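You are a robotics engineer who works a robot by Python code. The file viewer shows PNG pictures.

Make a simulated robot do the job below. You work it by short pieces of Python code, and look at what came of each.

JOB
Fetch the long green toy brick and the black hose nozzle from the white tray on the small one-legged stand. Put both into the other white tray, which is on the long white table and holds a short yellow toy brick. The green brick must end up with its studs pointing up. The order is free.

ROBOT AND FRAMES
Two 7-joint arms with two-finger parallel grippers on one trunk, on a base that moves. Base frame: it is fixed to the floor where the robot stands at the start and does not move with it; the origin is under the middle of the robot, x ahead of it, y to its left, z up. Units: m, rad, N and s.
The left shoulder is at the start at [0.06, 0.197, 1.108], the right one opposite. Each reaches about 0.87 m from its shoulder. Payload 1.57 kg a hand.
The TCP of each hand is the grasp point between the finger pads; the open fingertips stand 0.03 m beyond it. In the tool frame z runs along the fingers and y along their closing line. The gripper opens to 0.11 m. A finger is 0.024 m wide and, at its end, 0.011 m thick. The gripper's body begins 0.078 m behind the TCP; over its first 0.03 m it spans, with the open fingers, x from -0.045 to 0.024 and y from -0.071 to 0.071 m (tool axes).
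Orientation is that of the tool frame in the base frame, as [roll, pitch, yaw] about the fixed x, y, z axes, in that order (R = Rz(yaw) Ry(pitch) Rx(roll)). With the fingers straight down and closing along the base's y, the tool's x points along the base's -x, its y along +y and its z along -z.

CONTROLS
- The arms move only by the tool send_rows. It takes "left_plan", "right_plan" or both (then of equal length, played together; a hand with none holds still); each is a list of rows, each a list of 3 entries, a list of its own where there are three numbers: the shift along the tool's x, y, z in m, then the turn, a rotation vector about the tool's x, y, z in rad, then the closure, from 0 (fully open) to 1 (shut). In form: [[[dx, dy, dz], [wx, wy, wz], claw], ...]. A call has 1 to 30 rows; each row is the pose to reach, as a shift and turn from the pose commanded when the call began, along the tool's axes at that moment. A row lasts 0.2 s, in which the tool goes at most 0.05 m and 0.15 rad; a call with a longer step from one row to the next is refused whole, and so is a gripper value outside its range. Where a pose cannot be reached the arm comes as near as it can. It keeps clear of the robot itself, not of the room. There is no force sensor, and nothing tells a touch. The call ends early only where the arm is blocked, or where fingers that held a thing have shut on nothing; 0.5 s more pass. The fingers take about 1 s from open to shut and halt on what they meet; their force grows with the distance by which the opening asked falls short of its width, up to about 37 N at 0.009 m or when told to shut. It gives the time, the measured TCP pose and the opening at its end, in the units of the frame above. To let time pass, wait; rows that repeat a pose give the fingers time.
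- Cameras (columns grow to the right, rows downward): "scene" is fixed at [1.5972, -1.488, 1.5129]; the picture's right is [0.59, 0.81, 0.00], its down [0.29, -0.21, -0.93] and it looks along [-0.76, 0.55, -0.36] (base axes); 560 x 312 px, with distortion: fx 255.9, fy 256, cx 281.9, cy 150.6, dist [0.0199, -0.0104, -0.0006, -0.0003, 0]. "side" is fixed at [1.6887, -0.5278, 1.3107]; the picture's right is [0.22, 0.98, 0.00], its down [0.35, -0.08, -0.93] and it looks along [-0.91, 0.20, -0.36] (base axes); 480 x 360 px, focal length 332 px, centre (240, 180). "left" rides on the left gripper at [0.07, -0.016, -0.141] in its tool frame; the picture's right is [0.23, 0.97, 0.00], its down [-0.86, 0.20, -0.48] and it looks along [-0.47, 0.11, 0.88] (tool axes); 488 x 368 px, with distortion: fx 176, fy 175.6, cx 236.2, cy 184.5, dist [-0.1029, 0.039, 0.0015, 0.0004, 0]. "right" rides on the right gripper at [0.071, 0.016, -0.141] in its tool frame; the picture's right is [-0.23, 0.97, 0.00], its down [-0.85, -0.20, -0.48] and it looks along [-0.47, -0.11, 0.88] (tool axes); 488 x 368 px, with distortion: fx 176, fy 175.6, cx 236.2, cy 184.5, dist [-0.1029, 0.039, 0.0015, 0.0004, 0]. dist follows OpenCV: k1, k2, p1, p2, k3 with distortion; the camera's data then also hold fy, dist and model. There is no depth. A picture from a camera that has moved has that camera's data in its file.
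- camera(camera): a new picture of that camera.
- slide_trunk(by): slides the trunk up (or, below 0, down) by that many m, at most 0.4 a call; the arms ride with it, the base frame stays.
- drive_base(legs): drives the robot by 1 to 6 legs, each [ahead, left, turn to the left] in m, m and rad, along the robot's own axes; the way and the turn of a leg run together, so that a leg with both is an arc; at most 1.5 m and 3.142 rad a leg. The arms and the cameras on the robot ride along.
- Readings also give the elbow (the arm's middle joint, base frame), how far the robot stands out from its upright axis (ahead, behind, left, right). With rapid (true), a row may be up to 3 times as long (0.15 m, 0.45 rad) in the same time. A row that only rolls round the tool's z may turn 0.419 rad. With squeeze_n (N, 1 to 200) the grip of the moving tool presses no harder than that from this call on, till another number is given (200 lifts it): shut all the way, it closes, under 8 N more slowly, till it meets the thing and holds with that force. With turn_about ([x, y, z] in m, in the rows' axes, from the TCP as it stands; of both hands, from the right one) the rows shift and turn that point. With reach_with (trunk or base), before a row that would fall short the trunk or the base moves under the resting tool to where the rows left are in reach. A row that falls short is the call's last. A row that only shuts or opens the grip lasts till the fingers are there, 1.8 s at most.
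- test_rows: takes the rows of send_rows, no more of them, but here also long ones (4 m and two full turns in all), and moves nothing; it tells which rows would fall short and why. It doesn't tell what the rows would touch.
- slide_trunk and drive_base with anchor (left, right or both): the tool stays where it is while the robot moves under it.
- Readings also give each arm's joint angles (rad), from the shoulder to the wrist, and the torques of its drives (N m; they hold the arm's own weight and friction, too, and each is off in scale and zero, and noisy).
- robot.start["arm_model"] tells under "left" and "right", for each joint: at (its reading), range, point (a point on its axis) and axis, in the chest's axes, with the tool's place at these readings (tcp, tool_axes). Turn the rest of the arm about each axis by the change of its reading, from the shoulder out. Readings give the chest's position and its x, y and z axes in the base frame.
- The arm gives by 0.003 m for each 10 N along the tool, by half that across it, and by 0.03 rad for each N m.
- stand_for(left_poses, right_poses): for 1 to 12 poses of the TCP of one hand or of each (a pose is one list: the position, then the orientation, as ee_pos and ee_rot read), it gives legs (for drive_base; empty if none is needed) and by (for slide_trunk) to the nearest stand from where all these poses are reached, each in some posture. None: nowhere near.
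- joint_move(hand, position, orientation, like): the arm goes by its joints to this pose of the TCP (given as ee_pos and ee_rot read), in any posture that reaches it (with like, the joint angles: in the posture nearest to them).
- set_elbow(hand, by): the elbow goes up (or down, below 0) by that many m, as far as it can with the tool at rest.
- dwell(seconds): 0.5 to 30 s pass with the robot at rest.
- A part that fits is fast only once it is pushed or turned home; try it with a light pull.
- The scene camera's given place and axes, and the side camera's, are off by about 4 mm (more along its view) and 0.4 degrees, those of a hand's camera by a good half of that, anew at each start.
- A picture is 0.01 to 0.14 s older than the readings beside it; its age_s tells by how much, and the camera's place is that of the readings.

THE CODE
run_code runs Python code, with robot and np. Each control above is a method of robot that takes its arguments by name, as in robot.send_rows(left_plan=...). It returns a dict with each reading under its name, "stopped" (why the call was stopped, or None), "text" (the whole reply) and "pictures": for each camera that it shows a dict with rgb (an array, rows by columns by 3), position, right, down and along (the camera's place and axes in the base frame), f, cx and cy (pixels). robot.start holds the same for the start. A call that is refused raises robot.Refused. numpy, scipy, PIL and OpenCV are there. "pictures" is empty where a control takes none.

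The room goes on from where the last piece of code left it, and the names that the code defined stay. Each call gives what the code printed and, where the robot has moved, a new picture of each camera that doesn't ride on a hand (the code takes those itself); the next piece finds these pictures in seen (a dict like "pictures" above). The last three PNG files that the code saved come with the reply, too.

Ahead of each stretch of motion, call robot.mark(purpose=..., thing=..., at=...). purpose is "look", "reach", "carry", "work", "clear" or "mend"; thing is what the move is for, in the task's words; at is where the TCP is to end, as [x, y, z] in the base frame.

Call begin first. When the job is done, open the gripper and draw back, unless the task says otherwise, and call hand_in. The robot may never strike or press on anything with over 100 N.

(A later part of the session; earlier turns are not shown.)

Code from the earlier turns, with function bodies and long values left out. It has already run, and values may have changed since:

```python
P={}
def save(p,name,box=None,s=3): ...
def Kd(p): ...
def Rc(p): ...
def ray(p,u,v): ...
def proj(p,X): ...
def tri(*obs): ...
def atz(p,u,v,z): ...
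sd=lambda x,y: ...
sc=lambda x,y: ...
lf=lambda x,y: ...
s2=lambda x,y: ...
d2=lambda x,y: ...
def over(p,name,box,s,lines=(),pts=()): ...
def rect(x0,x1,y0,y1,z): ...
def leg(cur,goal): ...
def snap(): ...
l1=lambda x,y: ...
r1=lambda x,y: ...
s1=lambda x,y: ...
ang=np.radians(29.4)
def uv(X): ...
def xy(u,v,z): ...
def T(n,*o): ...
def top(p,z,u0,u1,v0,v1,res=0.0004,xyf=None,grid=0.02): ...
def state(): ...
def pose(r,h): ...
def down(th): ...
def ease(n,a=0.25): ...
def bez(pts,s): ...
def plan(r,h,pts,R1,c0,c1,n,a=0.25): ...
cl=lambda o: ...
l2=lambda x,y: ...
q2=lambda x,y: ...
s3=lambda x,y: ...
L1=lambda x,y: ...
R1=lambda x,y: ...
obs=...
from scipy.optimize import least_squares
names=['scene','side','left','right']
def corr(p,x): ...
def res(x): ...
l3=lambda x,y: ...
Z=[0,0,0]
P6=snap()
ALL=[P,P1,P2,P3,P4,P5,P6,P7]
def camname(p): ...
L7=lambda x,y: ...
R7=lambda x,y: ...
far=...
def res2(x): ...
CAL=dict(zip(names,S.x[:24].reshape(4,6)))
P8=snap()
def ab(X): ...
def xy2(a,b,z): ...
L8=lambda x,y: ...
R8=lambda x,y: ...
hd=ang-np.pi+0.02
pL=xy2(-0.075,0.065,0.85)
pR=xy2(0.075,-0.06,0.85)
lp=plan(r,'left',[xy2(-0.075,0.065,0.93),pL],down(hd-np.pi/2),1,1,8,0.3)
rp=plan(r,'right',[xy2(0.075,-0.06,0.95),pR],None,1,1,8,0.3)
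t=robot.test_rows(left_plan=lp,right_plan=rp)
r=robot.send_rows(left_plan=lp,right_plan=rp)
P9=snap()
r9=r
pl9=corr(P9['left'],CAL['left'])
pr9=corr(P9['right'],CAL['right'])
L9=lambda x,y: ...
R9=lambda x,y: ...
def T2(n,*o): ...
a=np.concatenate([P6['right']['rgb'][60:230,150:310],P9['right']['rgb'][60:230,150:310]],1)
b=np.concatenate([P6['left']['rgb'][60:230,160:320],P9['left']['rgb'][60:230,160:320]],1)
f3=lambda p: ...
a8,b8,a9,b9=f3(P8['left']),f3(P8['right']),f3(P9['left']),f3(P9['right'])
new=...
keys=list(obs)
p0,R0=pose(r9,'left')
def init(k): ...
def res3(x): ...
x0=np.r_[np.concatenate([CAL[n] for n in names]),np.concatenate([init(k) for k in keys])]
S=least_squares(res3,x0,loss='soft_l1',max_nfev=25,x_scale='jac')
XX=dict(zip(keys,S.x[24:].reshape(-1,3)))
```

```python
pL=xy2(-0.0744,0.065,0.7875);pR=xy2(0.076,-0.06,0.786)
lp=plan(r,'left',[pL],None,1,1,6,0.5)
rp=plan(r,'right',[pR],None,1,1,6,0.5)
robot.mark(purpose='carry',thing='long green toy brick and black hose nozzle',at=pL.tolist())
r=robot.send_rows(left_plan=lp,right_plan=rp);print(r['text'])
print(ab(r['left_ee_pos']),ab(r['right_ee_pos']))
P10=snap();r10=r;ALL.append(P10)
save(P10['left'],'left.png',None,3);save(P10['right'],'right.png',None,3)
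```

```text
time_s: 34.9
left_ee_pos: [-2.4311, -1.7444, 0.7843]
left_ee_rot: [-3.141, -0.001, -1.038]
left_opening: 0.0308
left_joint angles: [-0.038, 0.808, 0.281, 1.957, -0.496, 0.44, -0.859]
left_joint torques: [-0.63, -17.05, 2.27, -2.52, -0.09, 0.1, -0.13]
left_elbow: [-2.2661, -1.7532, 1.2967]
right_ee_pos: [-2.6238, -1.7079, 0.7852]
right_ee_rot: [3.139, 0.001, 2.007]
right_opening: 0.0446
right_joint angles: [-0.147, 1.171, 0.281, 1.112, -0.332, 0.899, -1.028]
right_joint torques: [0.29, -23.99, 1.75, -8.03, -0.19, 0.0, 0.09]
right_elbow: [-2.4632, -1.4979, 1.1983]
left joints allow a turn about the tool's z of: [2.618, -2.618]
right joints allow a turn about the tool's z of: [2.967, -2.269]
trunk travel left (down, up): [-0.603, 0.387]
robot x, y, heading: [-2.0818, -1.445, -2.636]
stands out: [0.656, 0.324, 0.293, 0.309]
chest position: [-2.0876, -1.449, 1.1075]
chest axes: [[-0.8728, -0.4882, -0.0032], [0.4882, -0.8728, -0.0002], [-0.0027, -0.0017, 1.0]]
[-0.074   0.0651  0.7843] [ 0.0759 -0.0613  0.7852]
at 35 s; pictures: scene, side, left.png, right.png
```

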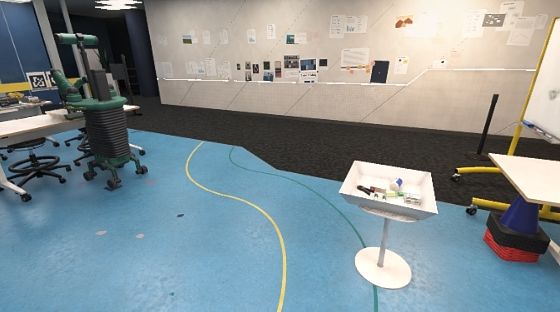

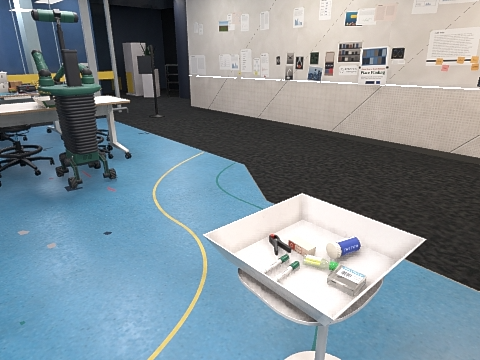

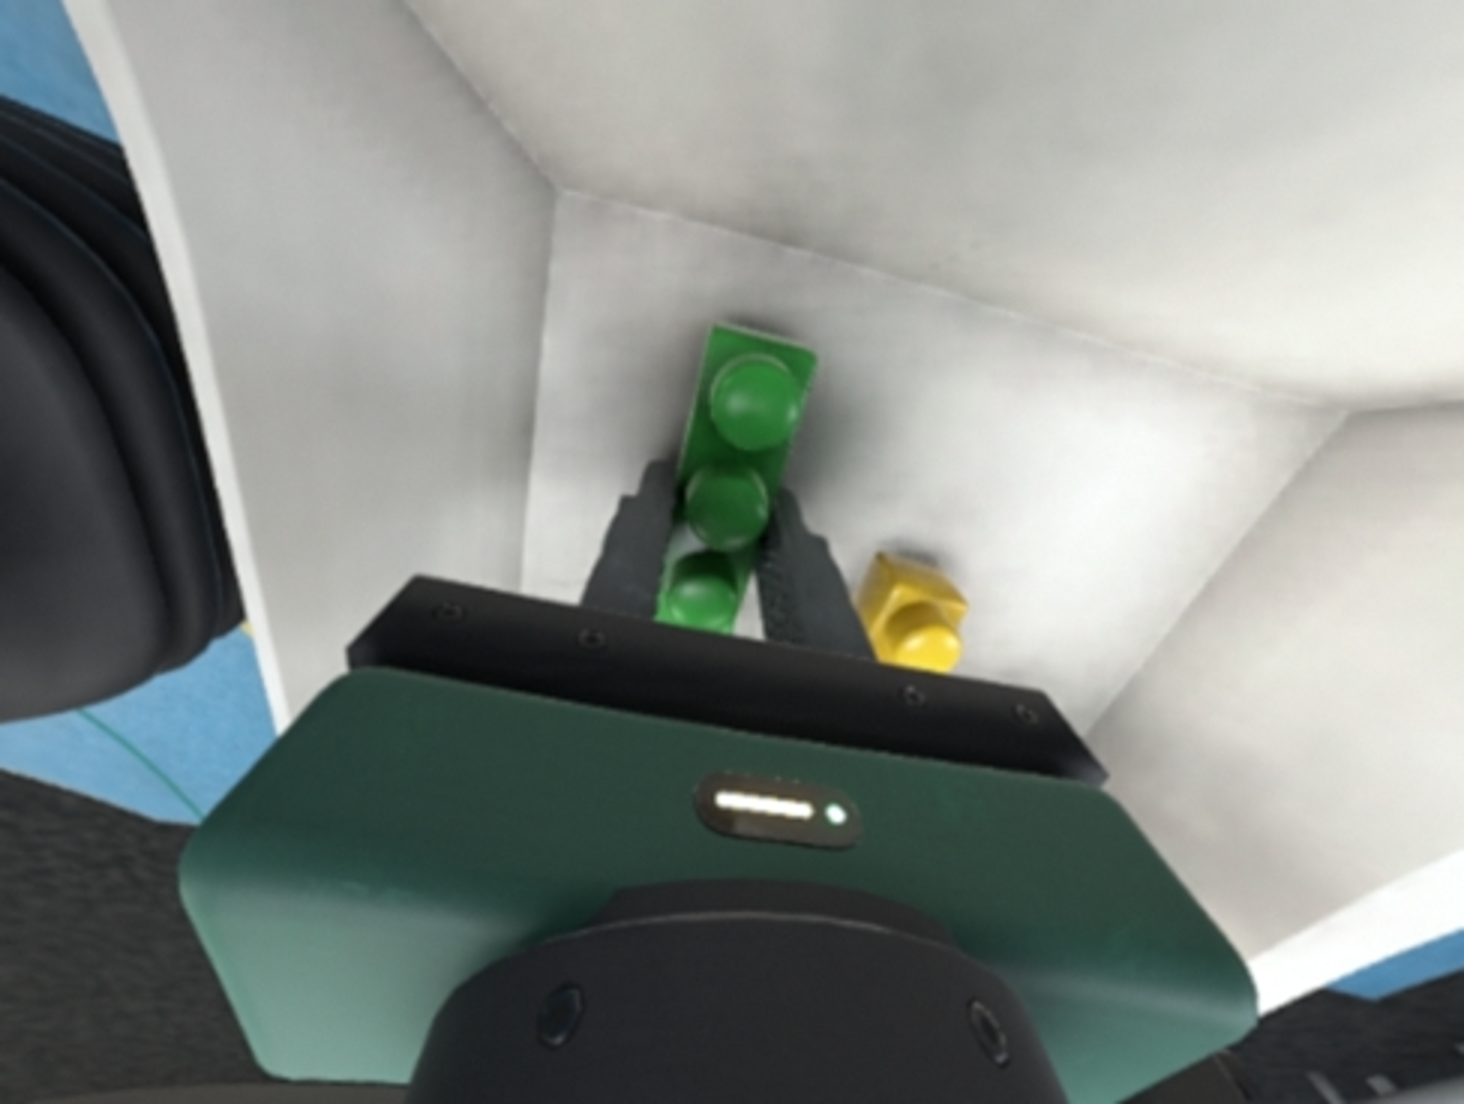

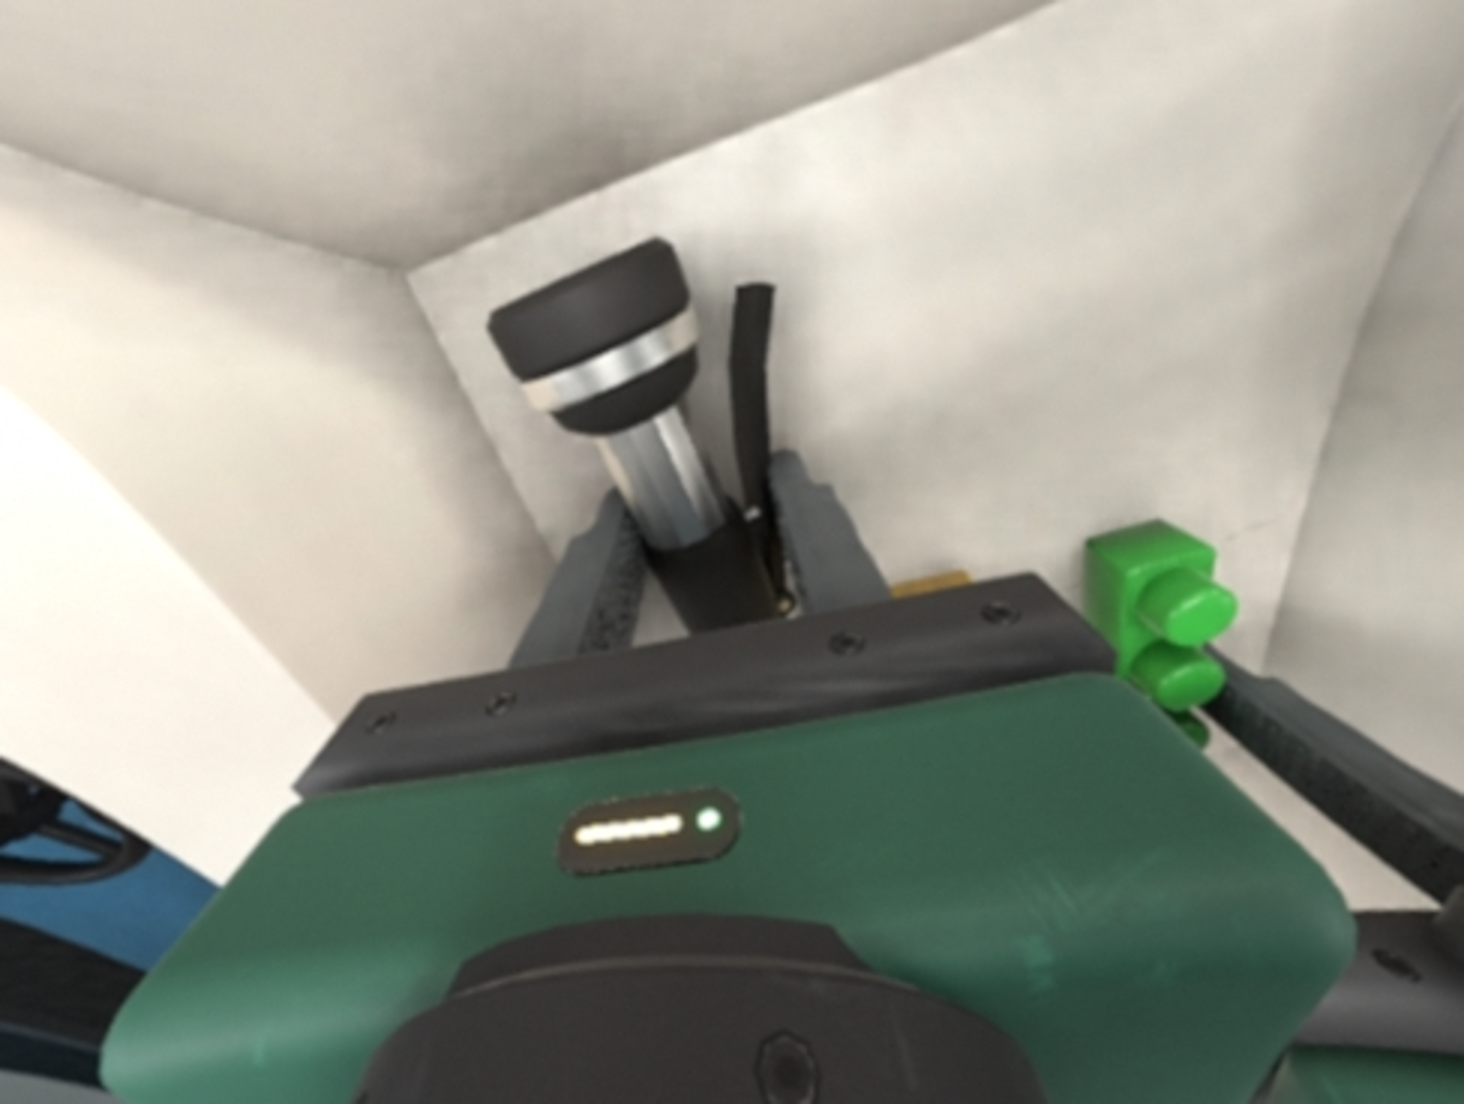

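```python
a10,b10=f3(P10['left']),f3(P10['right'])
obs['t_nl'].append(a10(558,190));obs['t_fl'].append(a10(1348,412));obs['t_fr'].append(b10(407,275));obs['y1'].append(a10(931,648));obs['t_sc'].append(b10(1255,526))
S=least_squares(res3,S.x,loss='soft_l1',max_nfev=25,x_scale='jac');print(S.cost,np.std(S.fun))
print(S.x[:24].reshape(4,6).round(4))
XX=dict(zip(keys,S.x[24:].reshape(-1,3)))
for k in ['floorA','floorC','stud4']: print(k,uv(XX[k]))
for k in new: print(k,ab(XX[k]))
C2=dict(zip(names,S.x[:24].reshape(4,6)))
cc=lambda o:(corr(o[0],C2[camname(o[0])]),o[1],o[2])
for z in (.742,.746,.75,.754):
    print(z,[ab(atz(*cc(o),z))[:2] for o in (a10(522,590),a9(552,590),b10(1292,550),b9(1168,500),b10(1366,290),b9(1186,320))])
    print('   ',[ab(atz(*cc(o),z))[:2] for o in obs['t_fl']+obs['t_fr']])
```

```text
73.64557456346597 1.0850467255067409
[[-0.0003  0.0006  0.0009 -0.0039 -0.0004  0.0039]
 [ 0.0002  0.0027 -0.0005 -0.002   0.0026  0.0027]
 [-0.0034 -0.0005 -0.0056  0.0024  0.0042  0.0028]
 [ 0.0009  0.0001  0.0004 -0.002   0.0026 -0.0003]]
floorA [-0.201   0.2167  0.6499]
floorC [ 0.1974 -0.2     0.6499]
stud4 [-0.0583  0.1867  0.6891]
t_nl [-0.1455  0.1506  0.7507]
t_fl [0.1356 0.1554 0.7509]
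t_fr [ 0.1411 -0.1586  0.7507]
t_sc [-0.128   0.0143  0.7507]
y1 [0.0064 0.0453 0.7885]
y2 [0.0029 0.0141 0.7884]
rimfr [ 0.1925 -0.2069  0.8267]
g4 [-0.0755  0.1099  0.8555]
g3 [-0.075   0.0782  0.8554]
g2 [-0.0749  0.0456  0.8555]
g1 [-0.0744  0.0134  0.8555]
0.742 [array([-0.145 ,  0.0025]), array([-0.1414, -0.0398]), array([-0.1539,  0.0391]), array([-0.1527,  0.0431]), array([-0.1502, -0.0629]), array([-0.1512, -0.0507])]
    [array([0.1382, 0.1527]), array([0.1438, 0.155 ]), array([0.1474, 0.157 ]), array([ 0.1449, -0.1592]), array([ 0.1454, -0.1603]), array([ 0.1452, -0.1597])]
0.746 [array([-0.144 ,  0.0053]), array([-0.1407, -0.0369]), array([-0.1494,  0.0355]), array([-0.1494,  0.0403]), array([-0.1457, -0.0644]), array([-0.148, -0.052])]
    [array([0.1358, 0.1528]), array([0.14  , 0.1548]), array([0.1422, 0.1566]), array([ 0.1425, -0.1598]), array([ 0.1439, -0.1598]), array([ 0.1433, -0.1591])]
0.75 [array([-0.143 ,  0.0082]), array([-0.1399, -0.0341]), array([-0.1449,  0.0319]), array([-0.1462,  0.0375]), array([-0.1413, -0.0659]), array([-0.1447, -0.0532])]
    [array([0.1336, 0.1529]), array([0.1361, 0.1544]), array([0.1371, 0.1562]), array([ 0.1402, -0.1603]), array([ 0.1425, -0.1593]), array([ 0.1413, -0.1584])]
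0.754 [array([-0.142 ,  0.0111]), array([-0.1392, -0.0314]), array([-0.1404,  0.0282]), array([-0.1428,  0.0347]), array([-0.1369, -0.0673]), array([-0.1414, -0.0545])]
    [array([0.1313, 0.1529]), array([0.1324, 0.1541]), array([0.1319, 0.1558]), array([ 0.1379, -0.161 ]), array([ 0.1409, -0.1588]), array([ 0.1393, -0.1578])]
at 35 s; pictures: none, as the robot has not moved
```

```python
eL=xy2(-0.08,0.08,0.97);eR=xy2(0.03,-0.09,0.97)
lp=plan(r,'left',[xy2(-0.074,0.065,0.91),eL],None,cl(.058),cl(.058),8,0.3)
rp=plan(r,'right',[xy2(0.076,-0.061,0.91),eR],None,cl(.068),cl(.068),8,0.3)
for pp in (lp,rp):
    c=pp[0][2]
    for i,k in zip(range(4,8),(.75,.5,.25,0)): pp[i][2]=c*k
robot.mark(purpose='clear',thing='long green toy brick and black hose nozzle',at=eL.tolist())
r=robot.send_rows(left_plan=[[Z,Z,cl(.058)]]+lp,right_plan=[[Z,Z,cl(.068)]]+rp);print(r['text'])
P11=snap();ALL.append(P11)
save(P11['left'],'left.png',(100,10,420,250),4);save(P11['right'],'right.png',(80,10,400,250),4)
save(np.concatenate([P['side']['rgb'][180:340,190:440],P11['side']['rgb'][180:340,190:440]]),'cmp.png',None,4)
```

```text
time_s: 38.2
left_ee_pos: [-2.4175, -1.7538, 0.972]
left_ee_rot: [-3.137, -0.003, -1.035]
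left_opening: 0.1098
left_joint angles: [0.202, 0.361, 0.522, 1.962, -0.236, 0.878, -1.105]
left_joint torques: [-0.48, -13.07, 1.76, -5.69, -0.11, 0.08, -0.13]
left_elbow: [-2.1564, -1.725, 1.3859]
right_ee_pos: [-2.5976, -1.6608, 0.969]
right_ee_rot: [3.14, -0.002, 2.008]
right_opening: 0.11
right_joint angles: [-0.037, 0.684, 0.351, 1.41, -0.25, 1.091, -1.066]
right_joint torques: [-0.4, -18.08, 1.65, -8.23, -0.15, 0.02, 0.11]
right_elbow: [-2.4172, -1.4308, 1.3309]
left joints allow a turn about the tool's z of: [2.618, -4.363]
right joints allow a turn about the tool's z of: [3.491, -2.269]
trunk travel left (down, up): [-0.603, 0.387]
robot x, y, heading: [-2.0818, -1.445, -2.636]
stands out: [0.623, 0.324, 0.293, 0.309]
chest position: [-2.0877, -1.4491, 1.1067]
chest axes: [[-0.8728, -0.4881, -0.0025], [0.4881, -0.8728, -0.0001], [-0.0021, -0.0013, 1.0]]
at 38 s; pictures: scene, side, left.png, right.png, cmp.png
```

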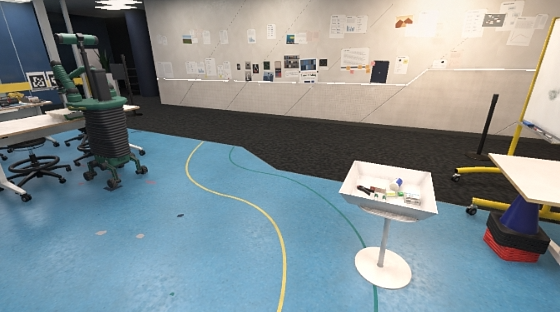

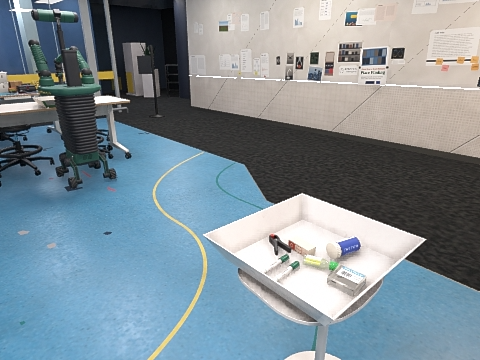

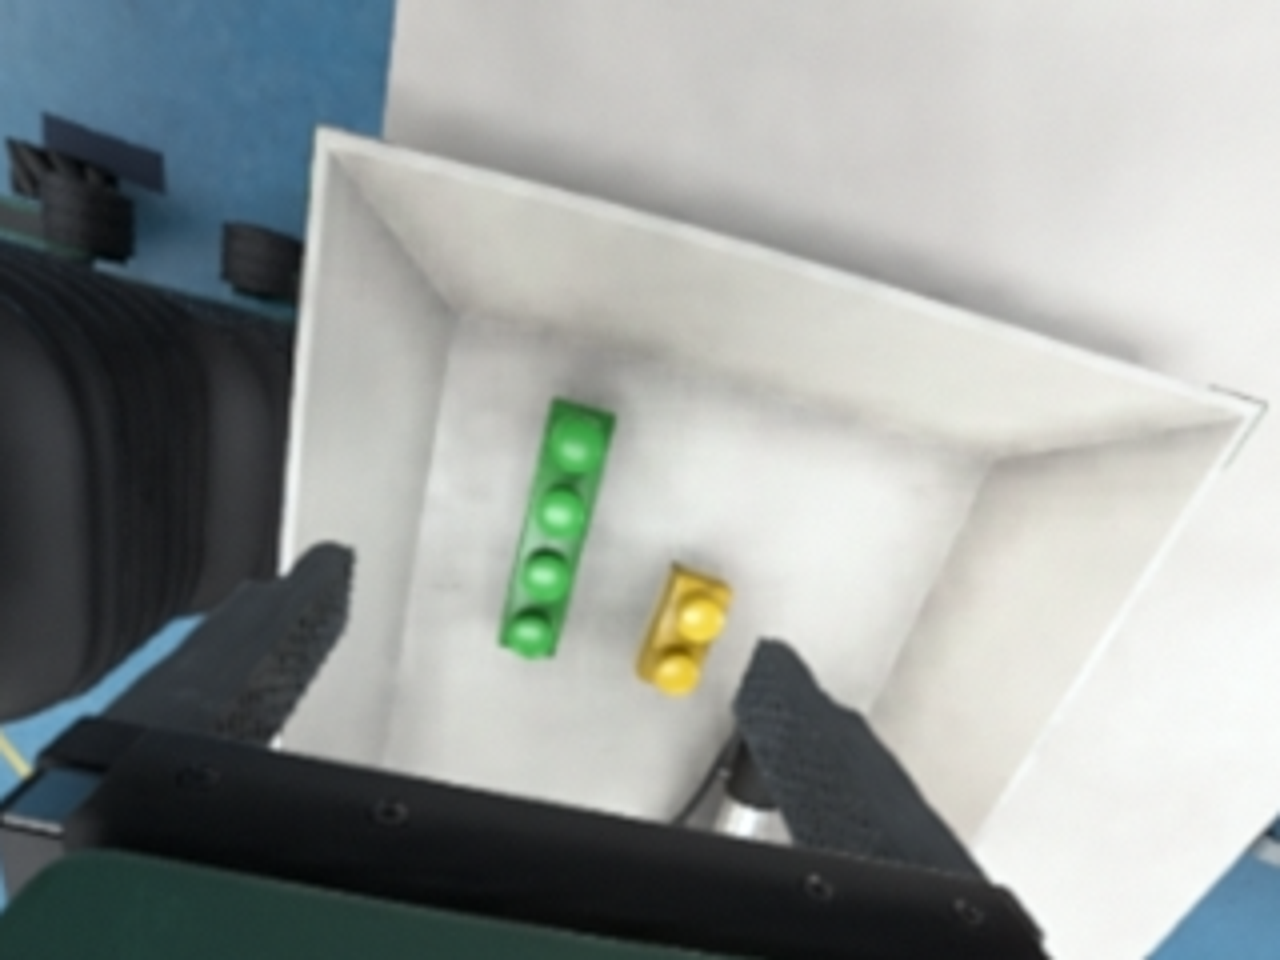

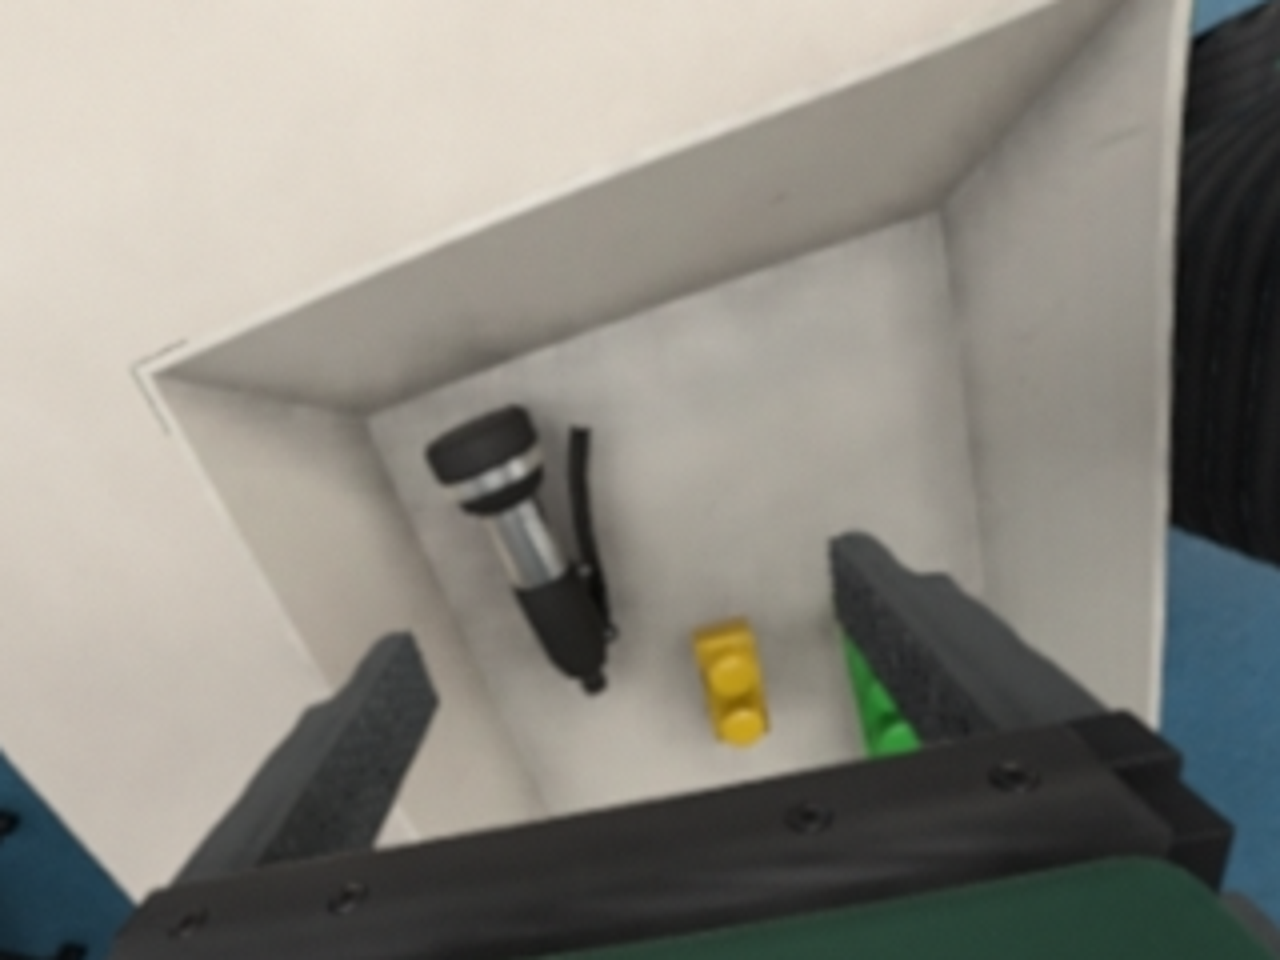

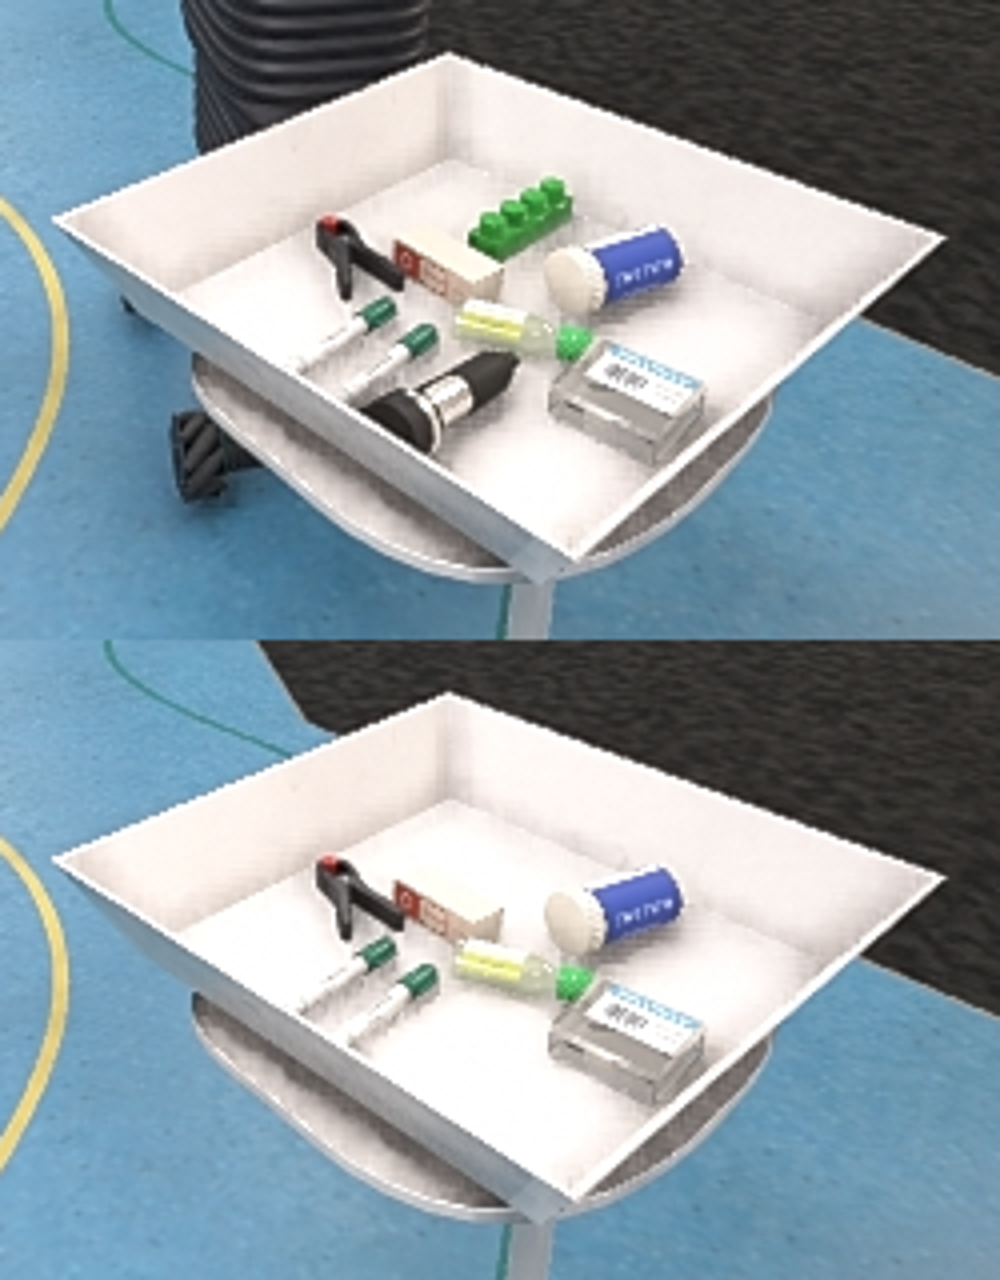

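Request:
hand_in()

```text
Handed in.
```

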